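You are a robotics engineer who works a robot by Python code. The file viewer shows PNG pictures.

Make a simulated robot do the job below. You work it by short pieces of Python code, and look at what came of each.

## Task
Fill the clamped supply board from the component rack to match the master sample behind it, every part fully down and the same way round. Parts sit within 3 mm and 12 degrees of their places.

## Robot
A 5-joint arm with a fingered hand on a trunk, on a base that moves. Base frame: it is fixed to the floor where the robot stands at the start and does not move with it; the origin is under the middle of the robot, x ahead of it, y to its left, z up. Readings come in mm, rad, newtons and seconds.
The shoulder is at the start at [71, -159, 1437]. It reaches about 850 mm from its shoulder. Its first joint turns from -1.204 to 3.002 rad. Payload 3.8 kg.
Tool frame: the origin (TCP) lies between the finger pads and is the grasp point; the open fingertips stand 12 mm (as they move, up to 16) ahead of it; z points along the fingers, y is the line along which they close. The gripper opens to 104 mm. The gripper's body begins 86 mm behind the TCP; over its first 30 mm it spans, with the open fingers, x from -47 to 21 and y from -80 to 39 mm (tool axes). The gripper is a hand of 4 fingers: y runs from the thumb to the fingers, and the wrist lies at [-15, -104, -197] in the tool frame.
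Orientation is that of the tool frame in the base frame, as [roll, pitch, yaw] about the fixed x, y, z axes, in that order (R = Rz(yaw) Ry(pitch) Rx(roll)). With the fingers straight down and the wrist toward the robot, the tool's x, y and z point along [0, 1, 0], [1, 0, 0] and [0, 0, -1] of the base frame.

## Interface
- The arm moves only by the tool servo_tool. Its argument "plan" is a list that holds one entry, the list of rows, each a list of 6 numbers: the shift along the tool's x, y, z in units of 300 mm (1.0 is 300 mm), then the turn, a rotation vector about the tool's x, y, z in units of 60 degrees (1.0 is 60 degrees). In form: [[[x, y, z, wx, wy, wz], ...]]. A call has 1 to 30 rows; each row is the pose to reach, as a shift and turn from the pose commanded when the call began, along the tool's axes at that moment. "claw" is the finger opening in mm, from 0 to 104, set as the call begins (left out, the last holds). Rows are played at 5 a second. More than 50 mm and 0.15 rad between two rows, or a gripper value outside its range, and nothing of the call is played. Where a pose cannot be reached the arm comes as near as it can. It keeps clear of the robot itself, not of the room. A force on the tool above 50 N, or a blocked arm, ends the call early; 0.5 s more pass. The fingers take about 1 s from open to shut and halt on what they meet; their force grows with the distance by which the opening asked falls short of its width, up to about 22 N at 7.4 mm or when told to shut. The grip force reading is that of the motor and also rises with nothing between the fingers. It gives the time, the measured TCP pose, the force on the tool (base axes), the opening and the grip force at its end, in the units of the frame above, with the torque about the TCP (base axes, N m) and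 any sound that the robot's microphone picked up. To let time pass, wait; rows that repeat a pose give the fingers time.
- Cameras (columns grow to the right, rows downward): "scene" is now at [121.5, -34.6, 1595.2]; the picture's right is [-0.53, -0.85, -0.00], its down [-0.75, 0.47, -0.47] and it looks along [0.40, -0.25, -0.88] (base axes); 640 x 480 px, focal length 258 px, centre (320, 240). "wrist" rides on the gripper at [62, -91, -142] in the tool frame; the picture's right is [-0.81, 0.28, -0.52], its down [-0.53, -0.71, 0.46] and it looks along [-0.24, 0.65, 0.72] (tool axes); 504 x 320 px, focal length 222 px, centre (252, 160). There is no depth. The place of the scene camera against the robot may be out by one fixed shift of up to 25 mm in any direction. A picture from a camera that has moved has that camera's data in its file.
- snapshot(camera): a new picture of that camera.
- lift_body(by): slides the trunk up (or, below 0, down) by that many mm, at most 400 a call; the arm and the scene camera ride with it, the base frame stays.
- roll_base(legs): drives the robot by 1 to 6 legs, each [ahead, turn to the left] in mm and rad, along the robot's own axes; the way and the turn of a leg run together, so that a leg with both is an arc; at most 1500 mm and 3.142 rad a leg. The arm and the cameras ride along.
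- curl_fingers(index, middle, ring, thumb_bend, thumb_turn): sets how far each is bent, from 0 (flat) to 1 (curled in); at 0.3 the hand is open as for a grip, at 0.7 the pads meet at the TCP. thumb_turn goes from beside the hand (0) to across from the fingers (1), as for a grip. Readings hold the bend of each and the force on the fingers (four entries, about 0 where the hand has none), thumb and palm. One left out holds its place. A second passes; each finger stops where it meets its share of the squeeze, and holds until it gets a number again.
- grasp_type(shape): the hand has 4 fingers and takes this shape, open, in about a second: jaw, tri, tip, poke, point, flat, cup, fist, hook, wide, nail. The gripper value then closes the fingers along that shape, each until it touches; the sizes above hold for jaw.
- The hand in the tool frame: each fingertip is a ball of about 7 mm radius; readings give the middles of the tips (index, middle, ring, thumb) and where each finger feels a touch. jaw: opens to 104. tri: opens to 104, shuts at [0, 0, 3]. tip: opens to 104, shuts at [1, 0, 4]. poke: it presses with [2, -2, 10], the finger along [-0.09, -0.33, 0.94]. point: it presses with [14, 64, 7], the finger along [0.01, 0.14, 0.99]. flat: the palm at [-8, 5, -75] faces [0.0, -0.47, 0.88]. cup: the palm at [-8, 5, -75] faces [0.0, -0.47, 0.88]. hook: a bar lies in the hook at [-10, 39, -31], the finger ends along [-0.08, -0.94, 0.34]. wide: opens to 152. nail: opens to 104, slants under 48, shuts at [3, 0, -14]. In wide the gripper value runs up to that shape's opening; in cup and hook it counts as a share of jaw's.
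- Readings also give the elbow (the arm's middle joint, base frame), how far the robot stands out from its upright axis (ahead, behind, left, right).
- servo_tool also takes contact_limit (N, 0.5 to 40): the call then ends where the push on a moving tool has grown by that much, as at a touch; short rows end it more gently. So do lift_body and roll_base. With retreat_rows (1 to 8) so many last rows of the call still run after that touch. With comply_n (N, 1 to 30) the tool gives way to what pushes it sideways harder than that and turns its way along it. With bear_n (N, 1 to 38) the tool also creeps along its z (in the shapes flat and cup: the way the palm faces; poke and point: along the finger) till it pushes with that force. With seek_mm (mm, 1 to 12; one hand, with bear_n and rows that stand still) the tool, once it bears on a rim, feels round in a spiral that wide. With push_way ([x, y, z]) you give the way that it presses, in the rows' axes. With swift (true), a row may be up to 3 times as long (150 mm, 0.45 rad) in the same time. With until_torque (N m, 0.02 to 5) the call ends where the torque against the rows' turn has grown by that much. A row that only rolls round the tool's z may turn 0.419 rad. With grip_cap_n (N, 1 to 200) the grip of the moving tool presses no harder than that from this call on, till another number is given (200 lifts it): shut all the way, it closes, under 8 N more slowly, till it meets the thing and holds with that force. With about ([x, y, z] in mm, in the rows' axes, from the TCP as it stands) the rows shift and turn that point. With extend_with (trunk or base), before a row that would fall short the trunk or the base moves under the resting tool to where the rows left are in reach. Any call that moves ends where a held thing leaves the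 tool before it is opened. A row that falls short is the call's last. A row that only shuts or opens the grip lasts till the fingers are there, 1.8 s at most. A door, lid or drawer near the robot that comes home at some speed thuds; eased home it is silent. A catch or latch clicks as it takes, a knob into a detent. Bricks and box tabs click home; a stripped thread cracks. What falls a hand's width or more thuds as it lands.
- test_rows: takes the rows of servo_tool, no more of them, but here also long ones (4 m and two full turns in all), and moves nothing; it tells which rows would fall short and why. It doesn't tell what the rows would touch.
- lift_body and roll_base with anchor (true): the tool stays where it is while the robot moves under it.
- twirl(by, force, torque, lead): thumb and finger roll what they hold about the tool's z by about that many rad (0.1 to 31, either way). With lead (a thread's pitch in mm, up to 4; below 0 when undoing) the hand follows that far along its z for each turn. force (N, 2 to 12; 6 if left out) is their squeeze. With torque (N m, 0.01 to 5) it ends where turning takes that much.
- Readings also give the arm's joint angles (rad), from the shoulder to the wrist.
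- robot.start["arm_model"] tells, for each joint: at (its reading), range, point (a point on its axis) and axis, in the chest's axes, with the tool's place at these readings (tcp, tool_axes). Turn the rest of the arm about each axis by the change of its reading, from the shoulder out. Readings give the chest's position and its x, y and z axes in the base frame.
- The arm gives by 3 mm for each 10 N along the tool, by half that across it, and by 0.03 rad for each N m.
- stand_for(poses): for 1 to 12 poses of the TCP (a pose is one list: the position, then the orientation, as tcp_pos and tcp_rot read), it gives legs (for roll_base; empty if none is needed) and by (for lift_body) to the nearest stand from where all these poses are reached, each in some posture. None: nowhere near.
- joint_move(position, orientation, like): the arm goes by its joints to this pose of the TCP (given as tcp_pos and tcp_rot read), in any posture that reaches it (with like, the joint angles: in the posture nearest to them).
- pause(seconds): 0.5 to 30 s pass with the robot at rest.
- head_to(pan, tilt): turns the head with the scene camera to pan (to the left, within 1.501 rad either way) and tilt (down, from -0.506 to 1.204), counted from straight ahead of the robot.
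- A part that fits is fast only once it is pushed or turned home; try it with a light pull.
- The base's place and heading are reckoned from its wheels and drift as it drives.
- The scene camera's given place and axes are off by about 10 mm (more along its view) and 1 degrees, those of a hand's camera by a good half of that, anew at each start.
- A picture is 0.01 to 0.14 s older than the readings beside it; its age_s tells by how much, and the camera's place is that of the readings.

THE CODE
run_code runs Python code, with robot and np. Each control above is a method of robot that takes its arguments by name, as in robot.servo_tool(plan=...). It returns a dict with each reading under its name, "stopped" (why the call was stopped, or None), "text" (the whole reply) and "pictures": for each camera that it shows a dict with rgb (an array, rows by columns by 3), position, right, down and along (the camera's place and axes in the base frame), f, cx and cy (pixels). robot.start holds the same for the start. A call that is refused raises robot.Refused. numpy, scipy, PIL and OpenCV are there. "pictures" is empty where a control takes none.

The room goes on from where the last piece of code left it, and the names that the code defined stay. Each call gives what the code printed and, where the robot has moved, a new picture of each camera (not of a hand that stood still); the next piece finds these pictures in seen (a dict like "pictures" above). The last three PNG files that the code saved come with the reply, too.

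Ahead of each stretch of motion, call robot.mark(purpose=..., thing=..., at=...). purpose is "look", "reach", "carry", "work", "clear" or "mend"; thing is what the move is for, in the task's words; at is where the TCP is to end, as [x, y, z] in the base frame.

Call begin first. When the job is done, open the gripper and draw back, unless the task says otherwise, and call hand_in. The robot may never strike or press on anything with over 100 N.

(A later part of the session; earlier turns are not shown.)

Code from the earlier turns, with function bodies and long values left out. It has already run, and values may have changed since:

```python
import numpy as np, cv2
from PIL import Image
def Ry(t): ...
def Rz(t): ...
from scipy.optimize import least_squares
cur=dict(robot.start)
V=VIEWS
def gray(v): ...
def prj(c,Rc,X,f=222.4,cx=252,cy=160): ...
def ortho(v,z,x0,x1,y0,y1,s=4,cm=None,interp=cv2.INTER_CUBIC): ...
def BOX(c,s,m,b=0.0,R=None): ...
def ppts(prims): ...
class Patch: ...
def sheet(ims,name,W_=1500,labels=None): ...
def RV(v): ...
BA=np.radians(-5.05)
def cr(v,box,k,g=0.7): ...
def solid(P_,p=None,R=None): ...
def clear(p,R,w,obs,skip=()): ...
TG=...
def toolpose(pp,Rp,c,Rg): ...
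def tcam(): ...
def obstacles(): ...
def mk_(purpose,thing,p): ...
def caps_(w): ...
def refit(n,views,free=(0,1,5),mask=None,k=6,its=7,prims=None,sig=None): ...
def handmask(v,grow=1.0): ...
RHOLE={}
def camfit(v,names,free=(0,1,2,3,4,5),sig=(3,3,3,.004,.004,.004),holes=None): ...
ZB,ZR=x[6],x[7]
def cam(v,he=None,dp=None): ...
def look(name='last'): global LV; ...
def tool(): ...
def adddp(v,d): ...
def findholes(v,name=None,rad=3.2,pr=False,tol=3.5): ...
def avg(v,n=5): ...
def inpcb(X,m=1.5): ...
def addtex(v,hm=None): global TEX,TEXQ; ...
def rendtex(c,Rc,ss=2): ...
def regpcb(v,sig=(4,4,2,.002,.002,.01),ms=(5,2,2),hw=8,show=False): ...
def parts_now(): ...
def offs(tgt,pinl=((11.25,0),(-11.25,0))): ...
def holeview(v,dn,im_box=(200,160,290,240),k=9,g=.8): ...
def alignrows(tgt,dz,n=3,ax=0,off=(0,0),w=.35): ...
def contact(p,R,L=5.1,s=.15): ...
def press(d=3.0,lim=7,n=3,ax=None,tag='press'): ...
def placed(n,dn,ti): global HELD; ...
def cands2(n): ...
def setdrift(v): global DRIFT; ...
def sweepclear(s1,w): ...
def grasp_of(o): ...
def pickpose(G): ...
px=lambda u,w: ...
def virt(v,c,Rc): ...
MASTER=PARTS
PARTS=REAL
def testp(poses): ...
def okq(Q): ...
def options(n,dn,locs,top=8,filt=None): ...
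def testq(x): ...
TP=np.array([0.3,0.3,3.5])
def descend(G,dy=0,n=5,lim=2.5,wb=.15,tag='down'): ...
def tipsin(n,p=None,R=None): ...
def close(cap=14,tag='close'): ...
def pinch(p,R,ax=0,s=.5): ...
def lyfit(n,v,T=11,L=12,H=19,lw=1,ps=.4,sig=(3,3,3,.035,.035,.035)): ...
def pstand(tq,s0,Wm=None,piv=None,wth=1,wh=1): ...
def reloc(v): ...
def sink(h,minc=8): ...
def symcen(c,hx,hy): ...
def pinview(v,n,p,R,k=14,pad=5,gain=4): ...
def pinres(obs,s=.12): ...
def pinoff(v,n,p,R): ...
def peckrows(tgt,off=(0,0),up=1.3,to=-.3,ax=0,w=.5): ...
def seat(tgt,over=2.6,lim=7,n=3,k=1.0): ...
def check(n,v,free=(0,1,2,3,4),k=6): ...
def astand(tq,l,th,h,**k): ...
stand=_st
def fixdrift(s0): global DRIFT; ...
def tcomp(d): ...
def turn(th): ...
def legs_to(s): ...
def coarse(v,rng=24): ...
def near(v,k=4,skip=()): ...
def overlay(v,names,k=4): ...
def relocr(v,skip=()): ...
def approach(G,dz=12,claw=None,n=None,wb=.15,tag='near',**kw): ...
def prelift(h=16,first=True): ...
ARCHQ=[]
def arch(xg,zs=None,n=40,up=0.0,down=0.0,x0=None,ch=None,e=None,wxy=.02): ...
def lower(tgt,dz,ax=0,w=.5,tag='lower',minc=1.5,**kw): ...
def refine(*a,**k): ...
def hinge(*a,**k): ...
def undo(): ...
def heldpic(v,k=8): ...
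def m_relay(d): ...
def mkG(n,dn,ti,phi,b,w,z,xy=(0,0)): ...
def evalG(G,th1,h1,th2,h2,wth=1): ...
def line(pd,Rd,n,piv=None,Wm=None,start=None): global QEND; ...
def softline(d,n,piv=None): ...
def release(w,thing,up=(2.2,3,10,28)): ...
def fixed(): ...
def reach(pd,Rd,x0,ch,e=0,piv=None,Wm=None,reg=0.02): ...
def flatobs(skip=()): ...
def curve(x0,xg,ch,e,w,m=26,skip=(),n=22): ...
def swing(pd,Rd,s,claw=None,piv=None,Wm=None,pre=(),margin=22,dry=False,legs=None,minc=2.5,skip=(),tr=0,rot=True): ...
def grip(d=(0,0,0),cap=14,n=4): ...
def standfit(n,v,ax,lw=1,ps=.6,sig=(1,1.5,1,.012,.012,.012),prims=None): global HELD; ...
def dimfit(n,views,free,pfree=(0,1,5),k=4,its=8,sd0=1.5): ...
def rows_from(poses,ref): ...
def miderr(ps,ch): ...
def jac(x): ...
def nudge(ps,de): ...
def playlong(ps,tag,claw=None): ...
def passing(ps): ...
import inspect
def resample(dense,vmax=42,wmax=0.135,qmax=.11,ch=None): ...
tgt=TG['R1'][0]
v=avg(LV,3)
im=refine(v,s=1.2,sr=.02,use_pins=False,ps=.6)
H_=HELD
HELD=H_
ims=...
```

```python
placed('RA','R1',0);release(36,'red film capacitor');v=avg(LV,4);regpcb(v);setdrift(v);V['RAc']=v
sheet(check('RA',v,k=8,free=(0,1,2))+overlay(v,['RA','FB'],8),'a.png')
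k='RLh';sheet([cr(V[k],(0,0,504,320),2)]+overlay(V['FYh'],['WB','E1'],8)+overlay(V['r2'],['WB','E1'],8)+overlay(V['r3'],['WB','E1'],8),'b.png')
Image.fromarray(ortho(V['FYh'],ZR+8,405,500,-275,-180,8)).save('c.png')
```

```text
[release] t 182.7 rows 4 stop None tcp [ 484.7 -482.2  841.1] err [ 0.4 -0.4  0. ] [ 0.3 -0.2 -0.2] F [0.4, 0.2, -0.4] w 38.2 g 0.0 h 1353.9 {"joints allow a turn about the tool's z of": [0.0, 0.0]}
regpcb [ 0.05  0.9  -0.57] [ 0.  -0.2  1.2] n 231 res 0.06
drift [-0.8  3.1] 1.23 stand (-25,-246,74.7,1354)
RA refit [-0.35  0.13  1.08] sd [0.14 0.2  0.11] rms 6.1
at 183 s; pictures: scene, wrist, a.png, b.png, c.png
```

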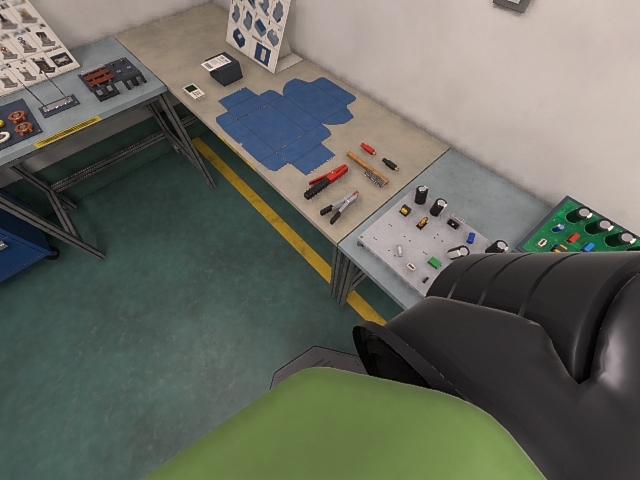

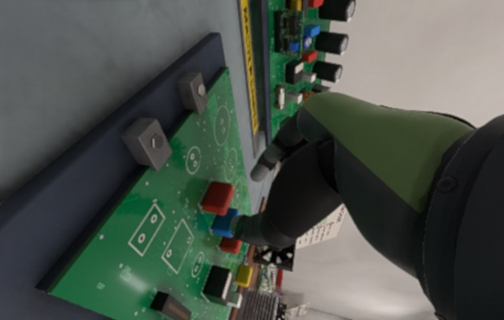

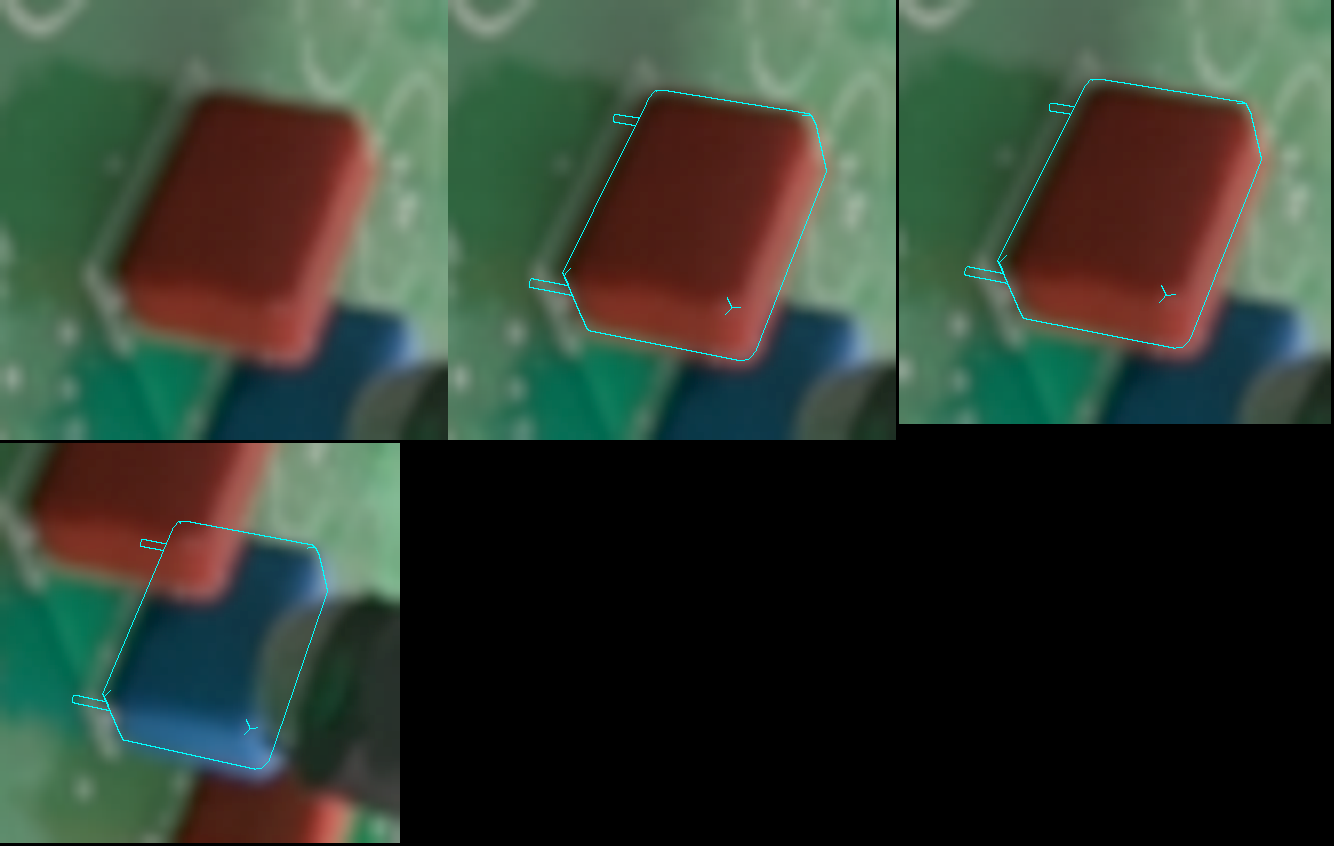

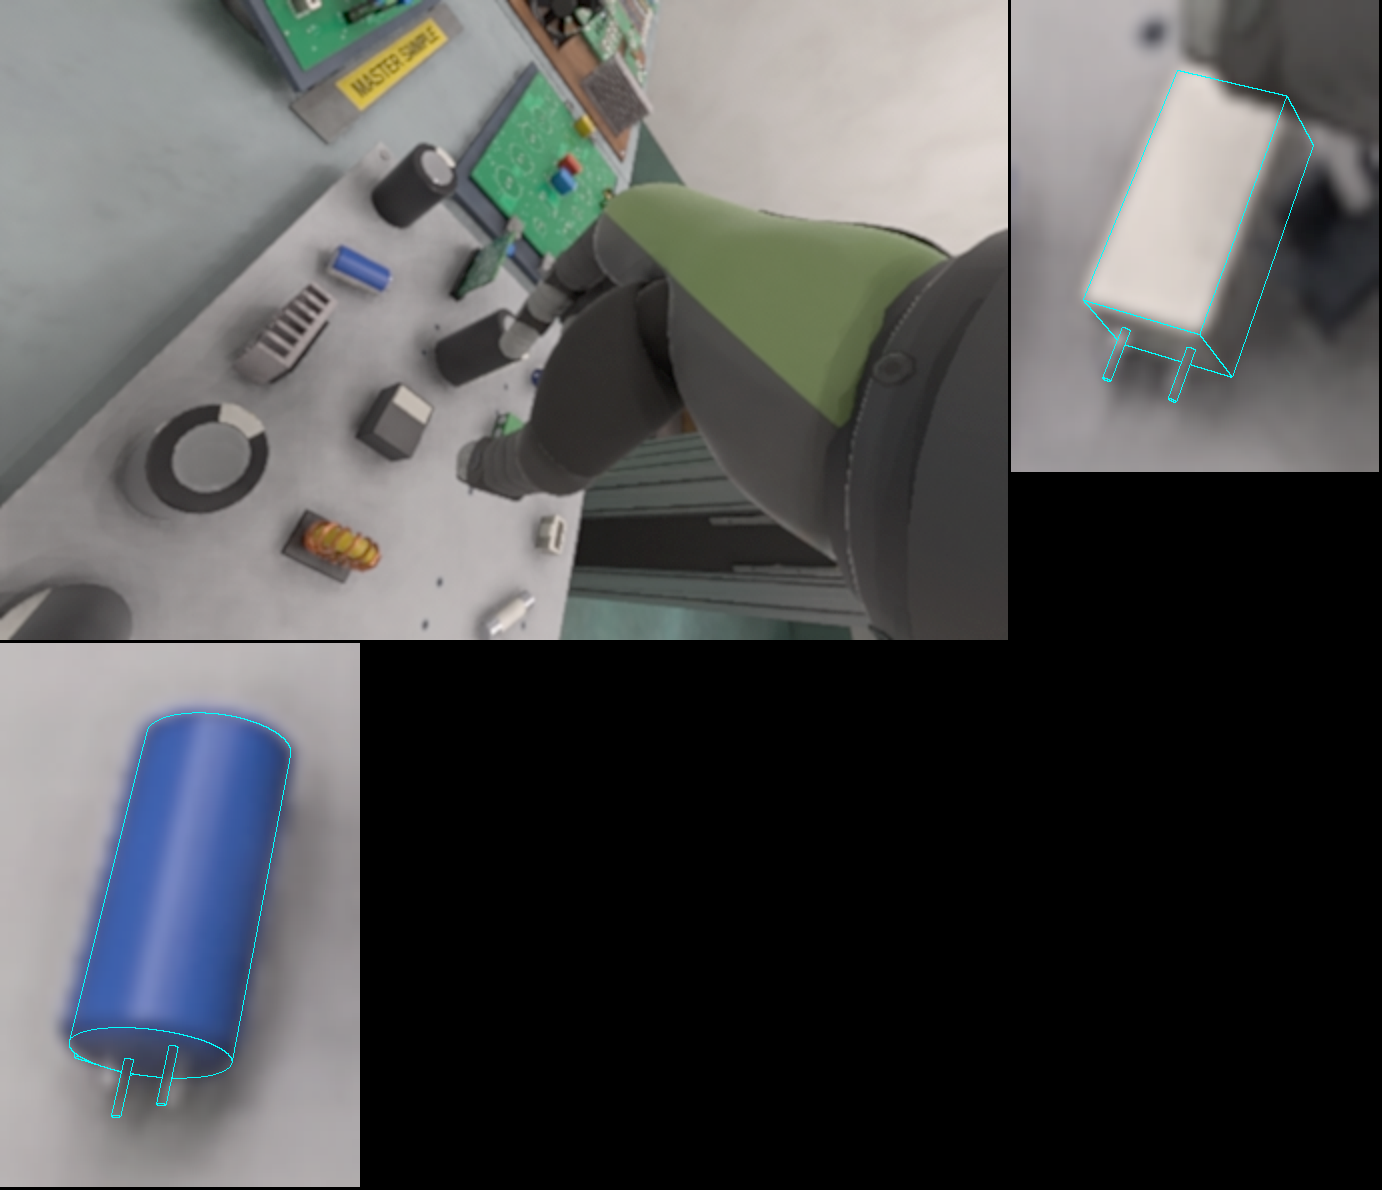

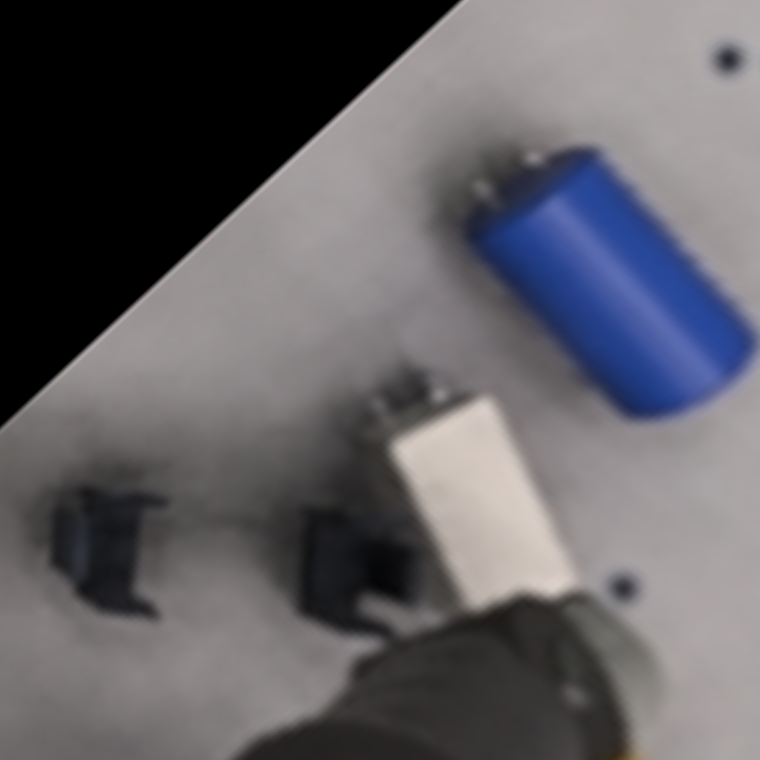

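```python
ims=[];lab=[]
for k,v_ in V.items():
    if v_['rgb'].shape[0]!=320:continue
    c,Rc=cam(v_);X=np.array([433,-222,ZR+6]);d=(X-c)@Rc
    if d[2]<30 or d[2]>330:continue
    u=prj(c,Rc,X)
    if not(10<u[0]<494 and 10<u[1]<310) or handmask(v_,0)[int(u[1]),int(u[0])]:continue
    r_=int(38*222/d[2]);b=(max(0,int(u[0])-r_),max(0,int(u[1])-r_),min(504,int(u[0])+r_),min(320,int(u[1])+r_));ims.append(cr(v_,b,max(2,int(240/r_)),.55));lab.append(f'{k} {(c-X).round()}')
sheet(ims,'a.png',labels=lab)
```

```text
at 183 s; pictures: a.png
```

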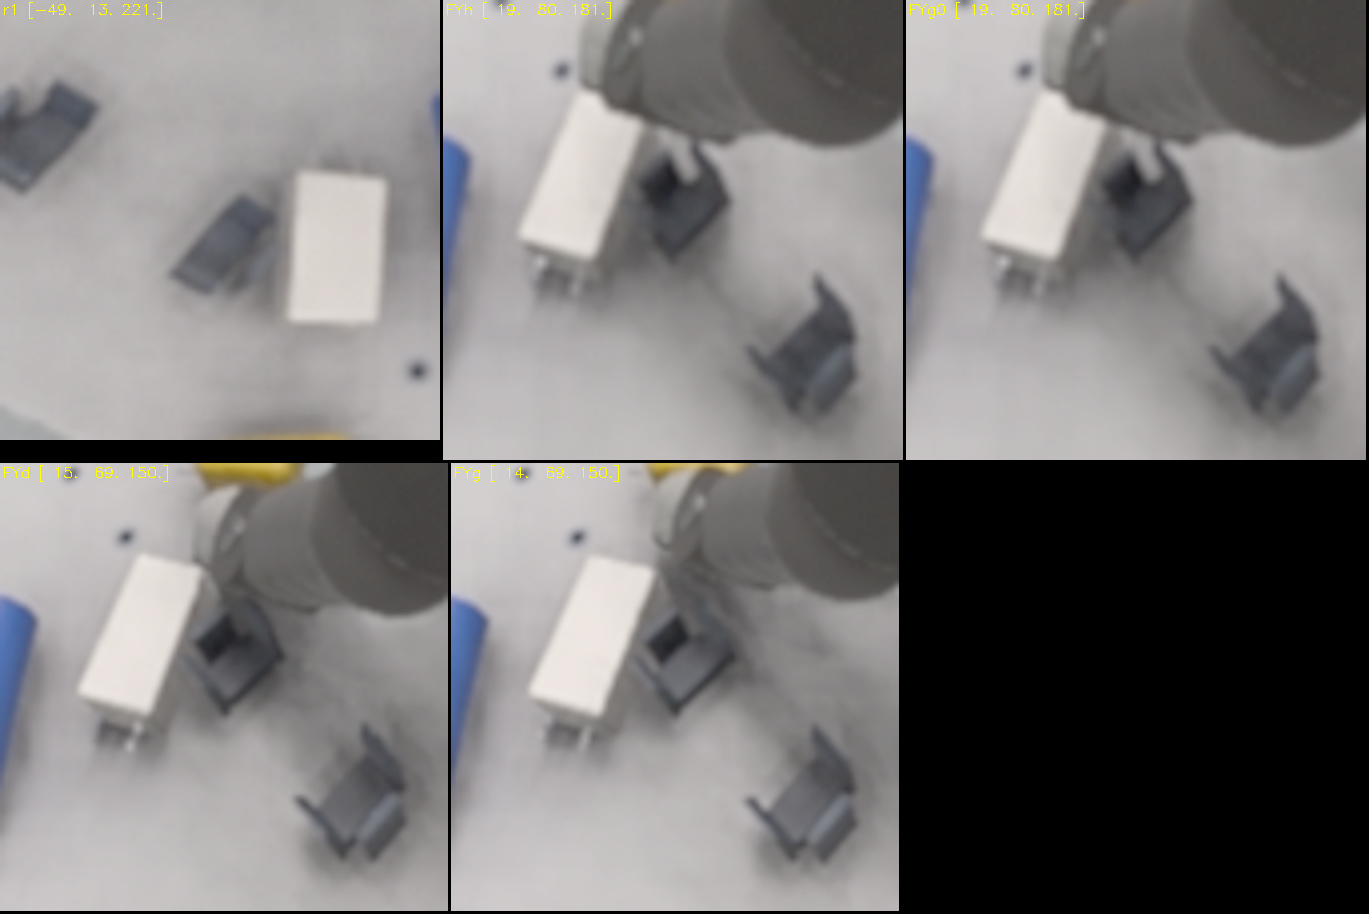

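```python
def m_clip(d):
    yc,ly,xw,hw,fl,hb,ye,we,he=d[:9];o=[]
    for s in(1,-1):
        o+=[BOX((0,s*yc,hb/2),(2*xw,ly,hb),0),BOX((0,s*ye,he/2),(we,1.6,he),1)]
        for t in(1,-1):o+=[BOX((t*xw,s*yc,hw/2),(1.2,ly,hw),0),BOX((t*(xw+fl*.25),s*yc,hw+fl*.43),(1.2,ly,fl),0,R=Ry(t*.52))]
    return o
PARTS['cr']=dict(mk=m_clip,d=np.array([15,7,5.7,10,4,4,20.5,7,10.]),p=np.array([433.5,-210.5,ZR]),R=Rz(BA))
ims=overlay(V['r1'],['cr'],5)+overlay(V['FYg'],['cr'],5)
ims+=dimfit('cr',['r1','FYh','FYg'],list(range(9)),pfree=(0,1),k=5,its=12,sd0=2);sheet(ims,'a.png');print(PARTS['cr']['p'])
```

```text
cr pose [-2.61  0.73] d [14.7  6.3  6.4  3.2  3.7  3.7 20.4  8.3  4. ] rms 6.5
[ 430.89 -209.77  826.1 ]
at 183 s; pictures: a.png
```

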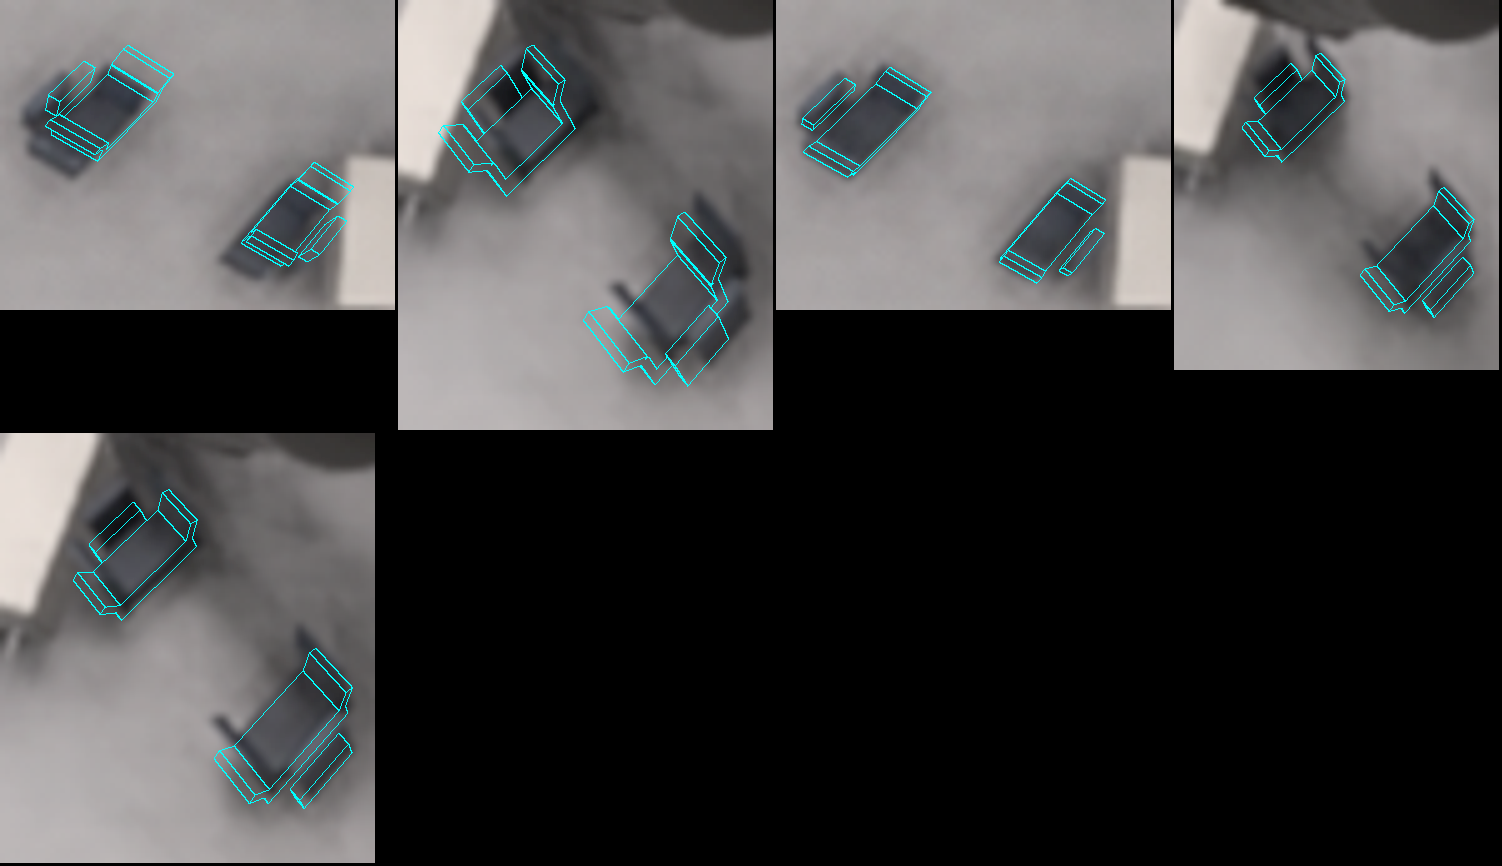

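```python
CRD=PARTS.pop('cr');CRD['d']=np.array([15,6.5,6,9.5,4.5,3,20.5,8,10.5]);CRD['p']=np.array([431,-210,ZR])
_fx3=fixed
def fixed():
    o=_fx3();o['cradle']=solid(CRD);return o
p,R,ims=refit('WB',[V[k] for k in('r1','FYh','FYd','FYg')]);PARTS['WB'].update(p=p,R=R);WB0=dict(PARTS['WB']);print(p,R[:,2])
def pic_(P_,v,k=5):pr=P_['mk'](P_['d']);return Patch(v,ppts(pr)@P_['R'].T+P_['p'],pad=8).pic(pr,P_['p'],P_['R'],k=k)
sheet([pic_(CRD,V['r1']),pic_(CRD,V['FYg'])]+ims,'a.png')
ax_=WB0['R'][:,2]
for d in (14,18,22):
    PARTS['WB']['p']=WB0['p']+ax_*d
    G=mkG('WB','W1',1,180,-40,13,18,xy=(0,3.4));s1,s2=evalG(G,52.5,1372,42.5,1372)
PARTS['WB']['p']=WB0['p'].copy()
```

```text
WB refit [-0.11  0.27  0.31] sd [0.02 0.02 0.1 ] rms 6.0
[ 447.67 -232.53  832.15] [-0.9  -0.44 -0.  ]
b -40 {'rack': 2, 'cradle': 5} {'WA': 0}
stand (-25,-246,52.7,1370) [-0.87  0.74  1.75  0.23 -0.57] [ 0. -0. -0.] elbow [ 230. -569. 1186.]
stand (-25,-246,42.5,1374) [-0.57  0.83  0.42  1.02  1.85] [0. 0. 0.] elbow [ 238. -575. 1166.]
b -40 {'rack': 2} {'WA': 0}
stand (-25,-246,52.6,1371) [-0.88  0.73  1.75  0.23 -0.58] [ 0. -0. -0.] elbow [ 227. -570. 1187.]
stand (-25,-246,42.5,1374) [-0.57  0.83  0.42  1.02  1.85] [0. 0. 0.] elbow [ 238. -575. 1166.]
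b -40 {'rack': 2} {'WA': 0}
stand (-25,-246,52.5,1372) [-0.88  0.73  1.76  0.23 -0.59] [ 0. -0. -0.] elbow [ 224. -571. 1188.]
stand (-25,-246,42.5,1374) [-0.57  0.83  0.42  1.02  1.85] [0. 0. 0.] elbow [ 238. -575. 1166.]
at 183 s; pictures: a.png
```

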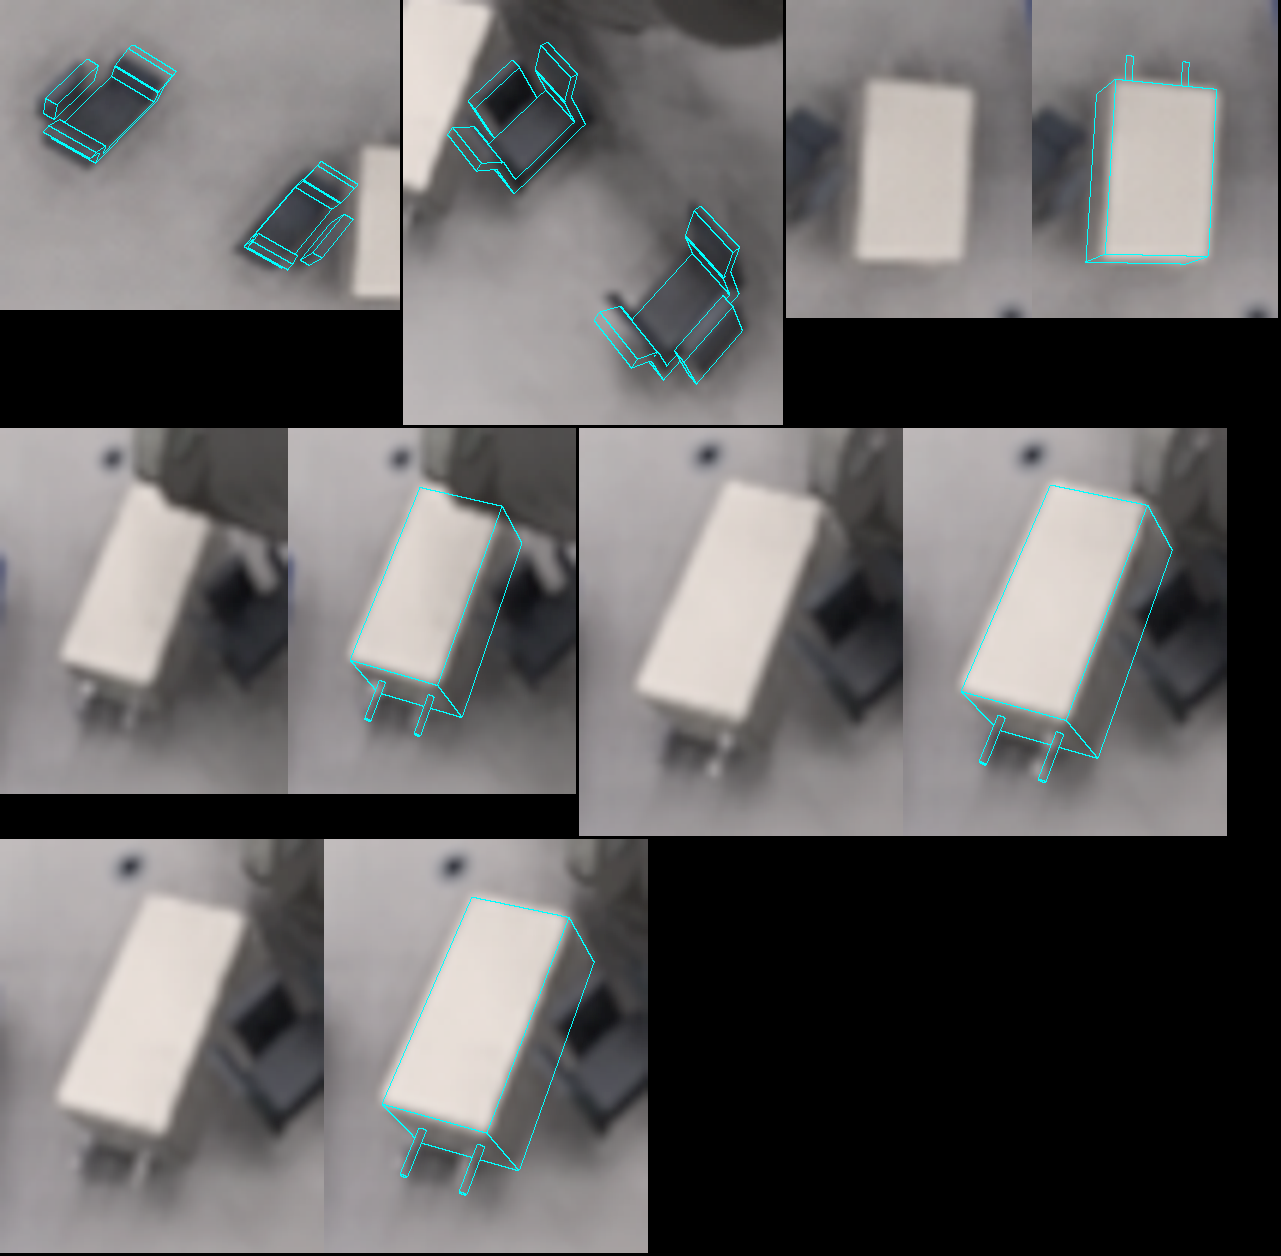

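```python
PARTS['WB']['p']=WB0['p']+ax_*16;o=obstacles()
for b in (-45,-40,-35,-30):
  for z in (18,20):
    G=mkG('WB','W1',1,180,b,13,z,xy=(0,3.4));tp=pickpose(G);tq=toolpose(*TG['W1'][1],G['c'],G['Rg'])
    print(b,z,'pick',clear(*tp,21,o,('WB','rack')),clear(*tp,21,{'r':o['rack']}),'place',clear(*tq,12,o,('WB',)),clear(*tq,19,o,('WB',)))
  s1=astand(tp,stand()[:2],52,1372);s2=astand(tq,stand()[:2],42,1372)
PARTS['WB']['p']=WB0['p'].copy();print(tq[1].round(2));print(caps_(19)[[12,15,16,17,18,19,20,21,22,23]].round(1))
```

```text
-45 18 pick (6.9, 'cradle', 0) (2.0, 'r', 12) place (0.9, 'WA', 15) (0.2, 'WA', 15)
-45 20 pick (8.9, 'cradle', 0) (2.0, 'r', 12) place (2.8, 'WA', 15) (1.5, 'WA', 14)
stand (-25,-246,53.1,1361) [-0.91  0.81  1.81  0.16 -0.46] [ 0. -0. -0.] elbow [ 250. -572. 1195.]
stand (-25,-246,41.6,1353) [-0.56  0.85  0.38  1.12  1.91] [-0.  0. -0.] elbow [ 239. -578. 1146.]
-40 18 pick (6.8, 'cradle', 0) (2.0, 'r', 12) place (2.2, 'WA', 15) (1.0, 'WA', 14)
-40 20 pick (8.8, 'cradle', 0) (2.0, 'r', 12) place (4.0, 'WA', 14) (2.1, 'WA', 14)
stand (-25,-246,52.5,1367) [-0.88  0.74  1.76  0.23 -0.58] [ 0. -0. -0.] elbow [ 227. -570. 1184.]
stand (-25,-246,42.0,1373) [-0.58  0.84  0.45  1.    1.85] [0. 0. 0.] elbow [ 235. -579. 1167.]
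-35 18 pick (6.8, 'cradle', 0) (2.0, 'r', 12) place (3.5, 'WA', 15) (1.6, 'WA', 14)
-35 20 pick (8.8, 'cradle', 0) (2.0, 'r', 12) place (4.6, 'WA', 14) (2.8, 'WA', 14)
stand (-25,-246,52.0,1372) [-0.84  0.67  1.7   0.31 -0.69] [-0.  0.  0.] elbow [ 206. -566. 1173.]
stand (-25,-246,41.5,1391) [-0.61  0.84  0.55  0.85  1.8 ] [0. 0. 0.] elbow [ 228. -585. 1187.]
-30 18 pick (6.8, 'cradle', 0) (2.0, 'r', 12) place (4.1, 'WA', 14) (2.2, 'WA', 14)
-30 20 pick (8.8, 'cradle', 0) (2.0, 'r', 12) place (5.3, 'WA', 14) (3.5, 'WA', 14)
stand (-25,-246,51.4,1376) [-0.81  0.61  1.63  0.4  -0.79] [-0.  0.  0.] elbow [ 190. -559. 1163.]
stand (-25,-246,40.6,1404) [-0.64  0.84  0.67  0.7   1.75] [0. 0. 0.] elbow [ 220. -593. 1206.]
[[ 0.08  1.    0.04]
 [ 0.86 -0.09  0.5 ]
 [ 0.5   0.   -0.87]]
[[  0.  -16.5   3.    8. ]
 [  0.  -34.9 -20.5   9.8]
 [  0.  -34.9 -20.5   9.5]
 [  0.  -35.6 -29.6  10.3]
 [  0.  -36.3 -38.8  11.2]
 [  0.  -37.  -48.   12. ]
 [  0.  -37.  -48.   12. ]
 [  0.  -30.7 -58.7  14. ]
 [  0.  -24.3 -69.3  16. ]
 [  0.  -18.  -80.   18. ]]
at 183 s; pictures: none, as the robot has not moved
```

```python
PARTS['WB']['p']=WB0['p']+ax_*16
options('WB','W1',[stand()[:2]])
PARTS['WB']['p']=WB0['p'].copy()
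def simview(G,w=None,k=6):
    P_=PARTS[G['n']];pr=P_['mk'](P_['d']);R=G['Rg'].T;p=TP-R@G['c'];v_=V['WAl'] if w is None else V[w]
    return Patch(v_,np.r_[ppts(pr)@R.T+p],cm=tcam(),pad=12).pic(pr,p,R,k=k)
sheet([simview(mkG('WB','W1',1,180,-35,13,20,xy=(0,3.4))),simview(mkG('WB','W1',1,180,-45,13,19,xy=(0,3.4))),simview(mkG('WB','W1',1,0,45,13,19,xy=(0,3.4))),cr(V['RBp'],(200,160,290,240),5),cr(V['FYp'],(200,160,290,240),5),cr(V['FBp'],(200,160,290,240),5)],'a.png')
```

```text
WB 180 -40 ti 0 [ -25. -246.] pick [(37, 37), (42, 42), (47, 65)] place []
WB 180 -40 ti 1 [ -25. -246.] pick [(37, 37), (42, 42), (47, 65)] place [(17, 35), (42, 42)]
WB 180 -45 ti 0 [ -25. -246.] pick [(45, 45), (50, 67)] place []
WB 180 -45 ti 1 [ -25. -246.] pick [(45, 45), (50, 67)] place [(17, 17), (32, 32), (37, 37)]
WB 0 45 ti 0 [ -25. -246.] pick [] place [(14, 25), (37, 45)]
WB 0 50 ti 0 [ -25. -246.] pick [] place [(25, 25), (29, 35), (42, 45)]
at 183 s; pictures: a.png
```

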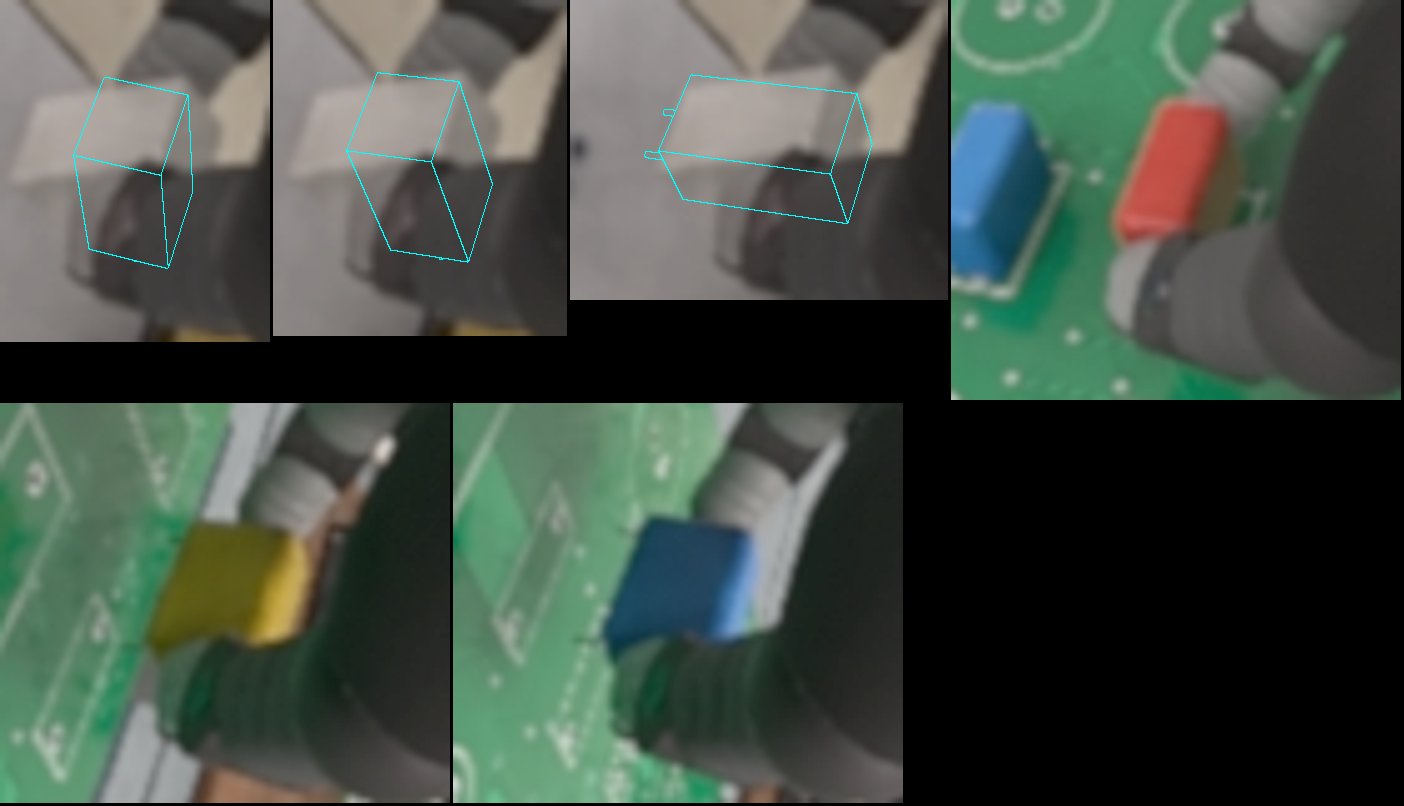

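```python
Gd=mkG('WB','W1',1,180,-35,2,19,xy=(0,12.6));tp=pickpose(Gd);s1=pstand((tp[0]+ax_*10-[0,0,4],tp[1]),(52,1372))
swing(tp[0]+[0,0,22],tp[1],s1,claw=3,dry=True);print(np.round(ARCHQ[::6],2))
```

```text
stand (-25,-246,51.8,1374) [-0.84  0.68  1.71  0.29 -0.68] [-0.  0.  0.]
swing raise 15 q [-0.93  0.98  1.79  0.35 -0.48] sweep {'E1': (32.1, 39), 'CN': (32.6, 14), 'cradle': (34.1, 25)} path {'FU': (24.8, 42), 'TB': (25.5, 36), 'CN': (27.5, 40)} rows 27
[[-1.07  0.85  1.7  -1.51  1.62]
 [-1.07  0.91  1.77 -1.45  1.39]
 [-1.05  0.92  1.85 -1.5   1.14]
 [-1.02  0.93  1.93 -1.56  0.89]
 [-0.98  0.94  2.01 -1.56  0.65]
 [-0.95  0.97  2.08 -1.46  0.42]
 [-0.92  1.01  2.11 -1.24  0.21]
 [-0.91  1.05  2.11 -0.91  0.02]
 [-0.91  1.07  2.05 -0.48 -0.16]
 [-0.91  1.06  1.94 -0.02 -0.33]]
at 183 s; pictures: none, as the robot has not moved
```

```python
mk_('reach','white capacitor',tp[0]);swing(tp[0]+[0,0,22],tp[1],s1,claw=3)
v=avg(LV,4);ns=relocr(v);V['WBh']=v
p,R,ims=refit('WB',[v]);sheet([cr(v,(130,40,400,300),3)]+ims+overlay(v,ns)+[pic_(CRD,v,4)],'a.png');print(cur['fingertips'])
```

```text
swing raise 15 q [-0.93  0.98  1.79  0.35 -0.48] sweep {'E1': (32.1, 39), 'CN': (32.6, 14), 'cradle': (34.1, 25)} path {'FU': (24.8, 42), 'TB': (25.5, 36), 'CN': (27.5, 40)} rows 27
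lift 19.9 None stand (-26,-245,74.7,1372) tcp [ 482.9 -480.1  860.6]
[swing] t 189.3 rows 27 stop None tcp [392.8 -67.6 885.4] err [ 1.  -1.5  1.4] [ 0.2  0.2 -0.3] F [0.3, 0.5, 0.6] w 1.9 g 0.0 h 1375.8 {"joints allow a turn about the tool's z of": [0.0, 0.0]}
turn -22.9 None stand (-26,-247,51.2,1376) wanted 51.8
coarse 4.8 [ 5. -5.] 1.5
drift [ -4.9 -11.3] 2.27 stand (-25,-262,52.6,1376)
['E1', 'WB', 'CC', 'TB']
reg [ 1.87 -1.29  2.79] [ 2.6  25.88 -2.16] rms 8.6 {'h3a': [-0.4, 0.2], 'h3b': [-0.3, 0.0], 'h4a': [0.3, -0.5], 'h4b': [-0.2, 0.4], 'h7b': [-0.5, 1.2]}
drift [ -2.1 -11.7] 2.14 stand (-23,-262,52.5,1376)
WB refit [-1.15 -1.35 -0.13] sd [0.15 0.14 0.59] rms 6.2
[[1.5, 7.6, 4.2], [-9.6, -3.5, -46.8], [-24.4, -7.2, -56.4], [0.0, -10.3, 3.7]]
at 191 s; pictures: scene, wrist, a.png
```

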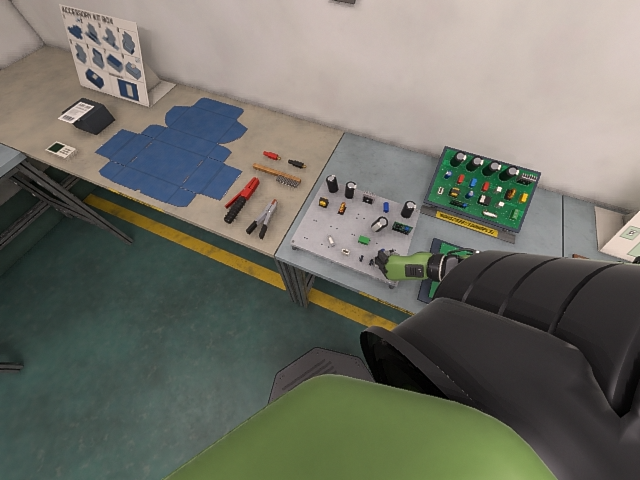

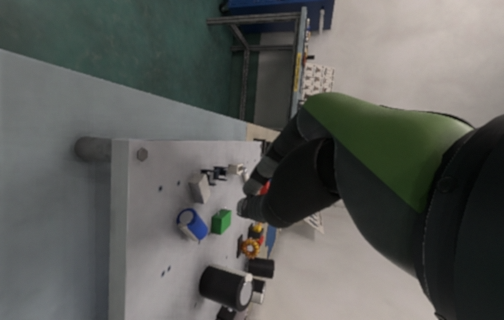

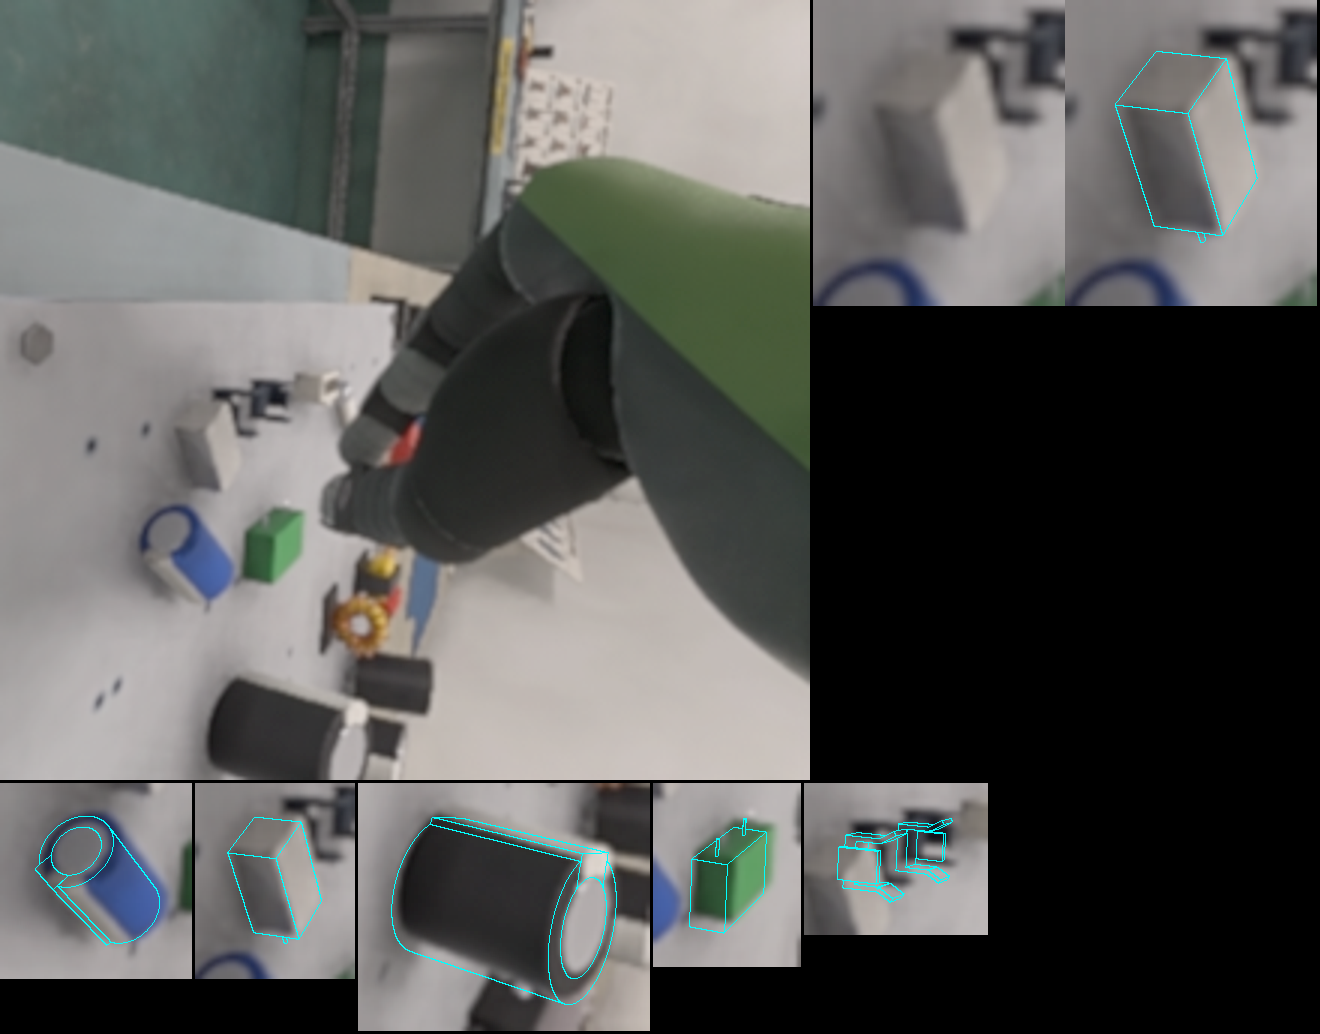

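```python
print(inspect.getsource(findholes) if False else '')
v=avg(look(),4);V['WBh']=v;g=gray(v)
def holeat(g,u0,r=3):
    for _ in range(2):
        x0,y0=int(u0[0])-r,int(u0[1])-r;w_=g[y0:y0+2*r+1,x0:x0+2*r+1];w_=np.clip(np.percentile(w_,65)-w_-5,0,None);yy,xx=np.mgrid[0:2*r+1,0:2*r+1]+.5
        u0=np.array([x0+(w_*xx).sum()/w_.sum(),y0+(w_*yy).sum()/w_.sum()])
    return u0
H4={'h4b':holeat(g,(160.3,188.7)),'h4a':holeat(g,(178.3,183.3)),'h3b':holeat(g,(163,273.7),2),'h3a':holeat(g,(169,268.7),2)}
def holereg(v,H4,sig=(8,8,1.5,.003,.003,.02)):
    c,Rc=cam(v);X=np.array([RHOLE[k] for k in H4]);U=np.array(list(H4.values()))
    s=least_squares(lambda d:np.r_[(prj(c+d[:3],RV(d[3:])@Rc,X)-U).ravel()/.15,d/np.array(sig)],np.zeros(6),x_scale=[1,1,1,.005,.005,.005]);adddp(v,s.x);print(s.x[:3].round(1),(s.x[3:]*1e3).round(1),(s.fun[:-6]*.15).round(2))
holereg(v,H4);setdrift(v)
d,sd,rms=camfit(v,['E1','WB','CC','TB','TO'],sig=(2,2,1.5,.003,.003,.01),holes=[(RHOLE[n],u) for n,u in H4.items()]);print(d,rms);adddp(v,d);setdrift(v)
sheet(overlay(v,['E1','WB','CC','TB','TO','CB'],6)+[pic_(CRD,v,8)],'a.png');print(tool()[0],cur['tcp_pos'])
```

```text
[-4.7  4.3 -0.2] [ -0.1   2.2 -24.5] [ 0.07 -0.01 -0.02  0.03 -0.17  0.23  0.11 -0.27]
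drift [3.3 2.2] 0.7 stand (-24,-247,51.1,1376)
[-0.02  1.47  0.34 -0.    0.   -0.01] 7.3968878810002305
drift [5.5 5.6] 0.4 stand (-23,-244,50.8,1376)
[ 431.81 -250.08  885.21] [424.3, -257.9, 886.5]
at 191 s; pictures: a.png
```

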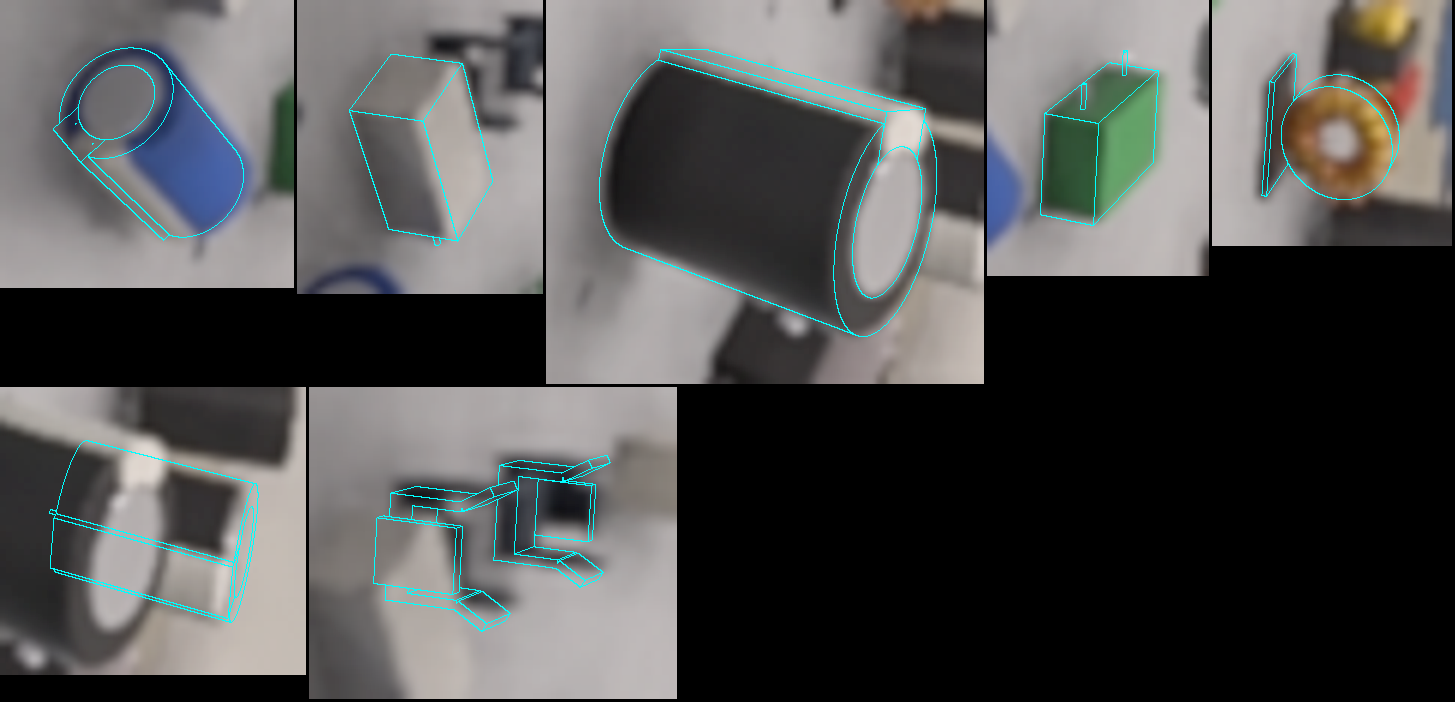

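```python
tp=pickpose(Gd);approach(Gd,dz=6,wb=.5);v=avg(LV,4);V['WBd0']=v
h=findholes(v);print(h);d,sd,rms=camfit(v,['E1','WB','CC','TB'],sig=(2,2,1.5,.003,.003,.004),holes=[(RHOLE[n],u) for n,u in h.items() if n[:2] in('h3','h4')]);print(d,rms);adddp(v,d);setdrift(v);tipsin('WB')
sheet([cr(v,(180,130,330,280),5)]+overlay(v,['E1','WB','CC','TB'],5),'a.png')
```

```text
left over [ 0.1 -0.2  0. ] {'WB': (5.2, 3), 'cradle': (6.2, 3), 'E1': (15.0, 3)}
[near] t 192.7 rows 4 stop None tcp [ 429.4 -241.5  855.1] err [1.1 1.  2.1] [ 0.4 -0.5  0.1] F [-0.2, 0.6, 0.3] w 1.9 g 0.1 h 1375.8 {"joints allow a turn about the tool's z of": [0.0, 0.0]}
{'h2b': array([220.85, 239.44]), 'h3a': array([198.08, 278.92]), 'h3b': array([193.53, 286.2 ]), 'h4b': array([193.08, 211.28])}
[-0.38  0.8   1.09 -0.01  0.   -0.  ] 7.113821448472748
drift [6.6 7.7] 0.18 stand (-23,-242,50.6,1376)
tips in part [[-8.9, 18.2, 17.7], [8.9, 19.8, 17.2]] above rack [np.float64(24.2), np.float64(25.9)] [0.0, 0.1, 0.0, 0.0, 0.0, 0.0]
at 193 s; pictures: scene, wrist, a.png
```

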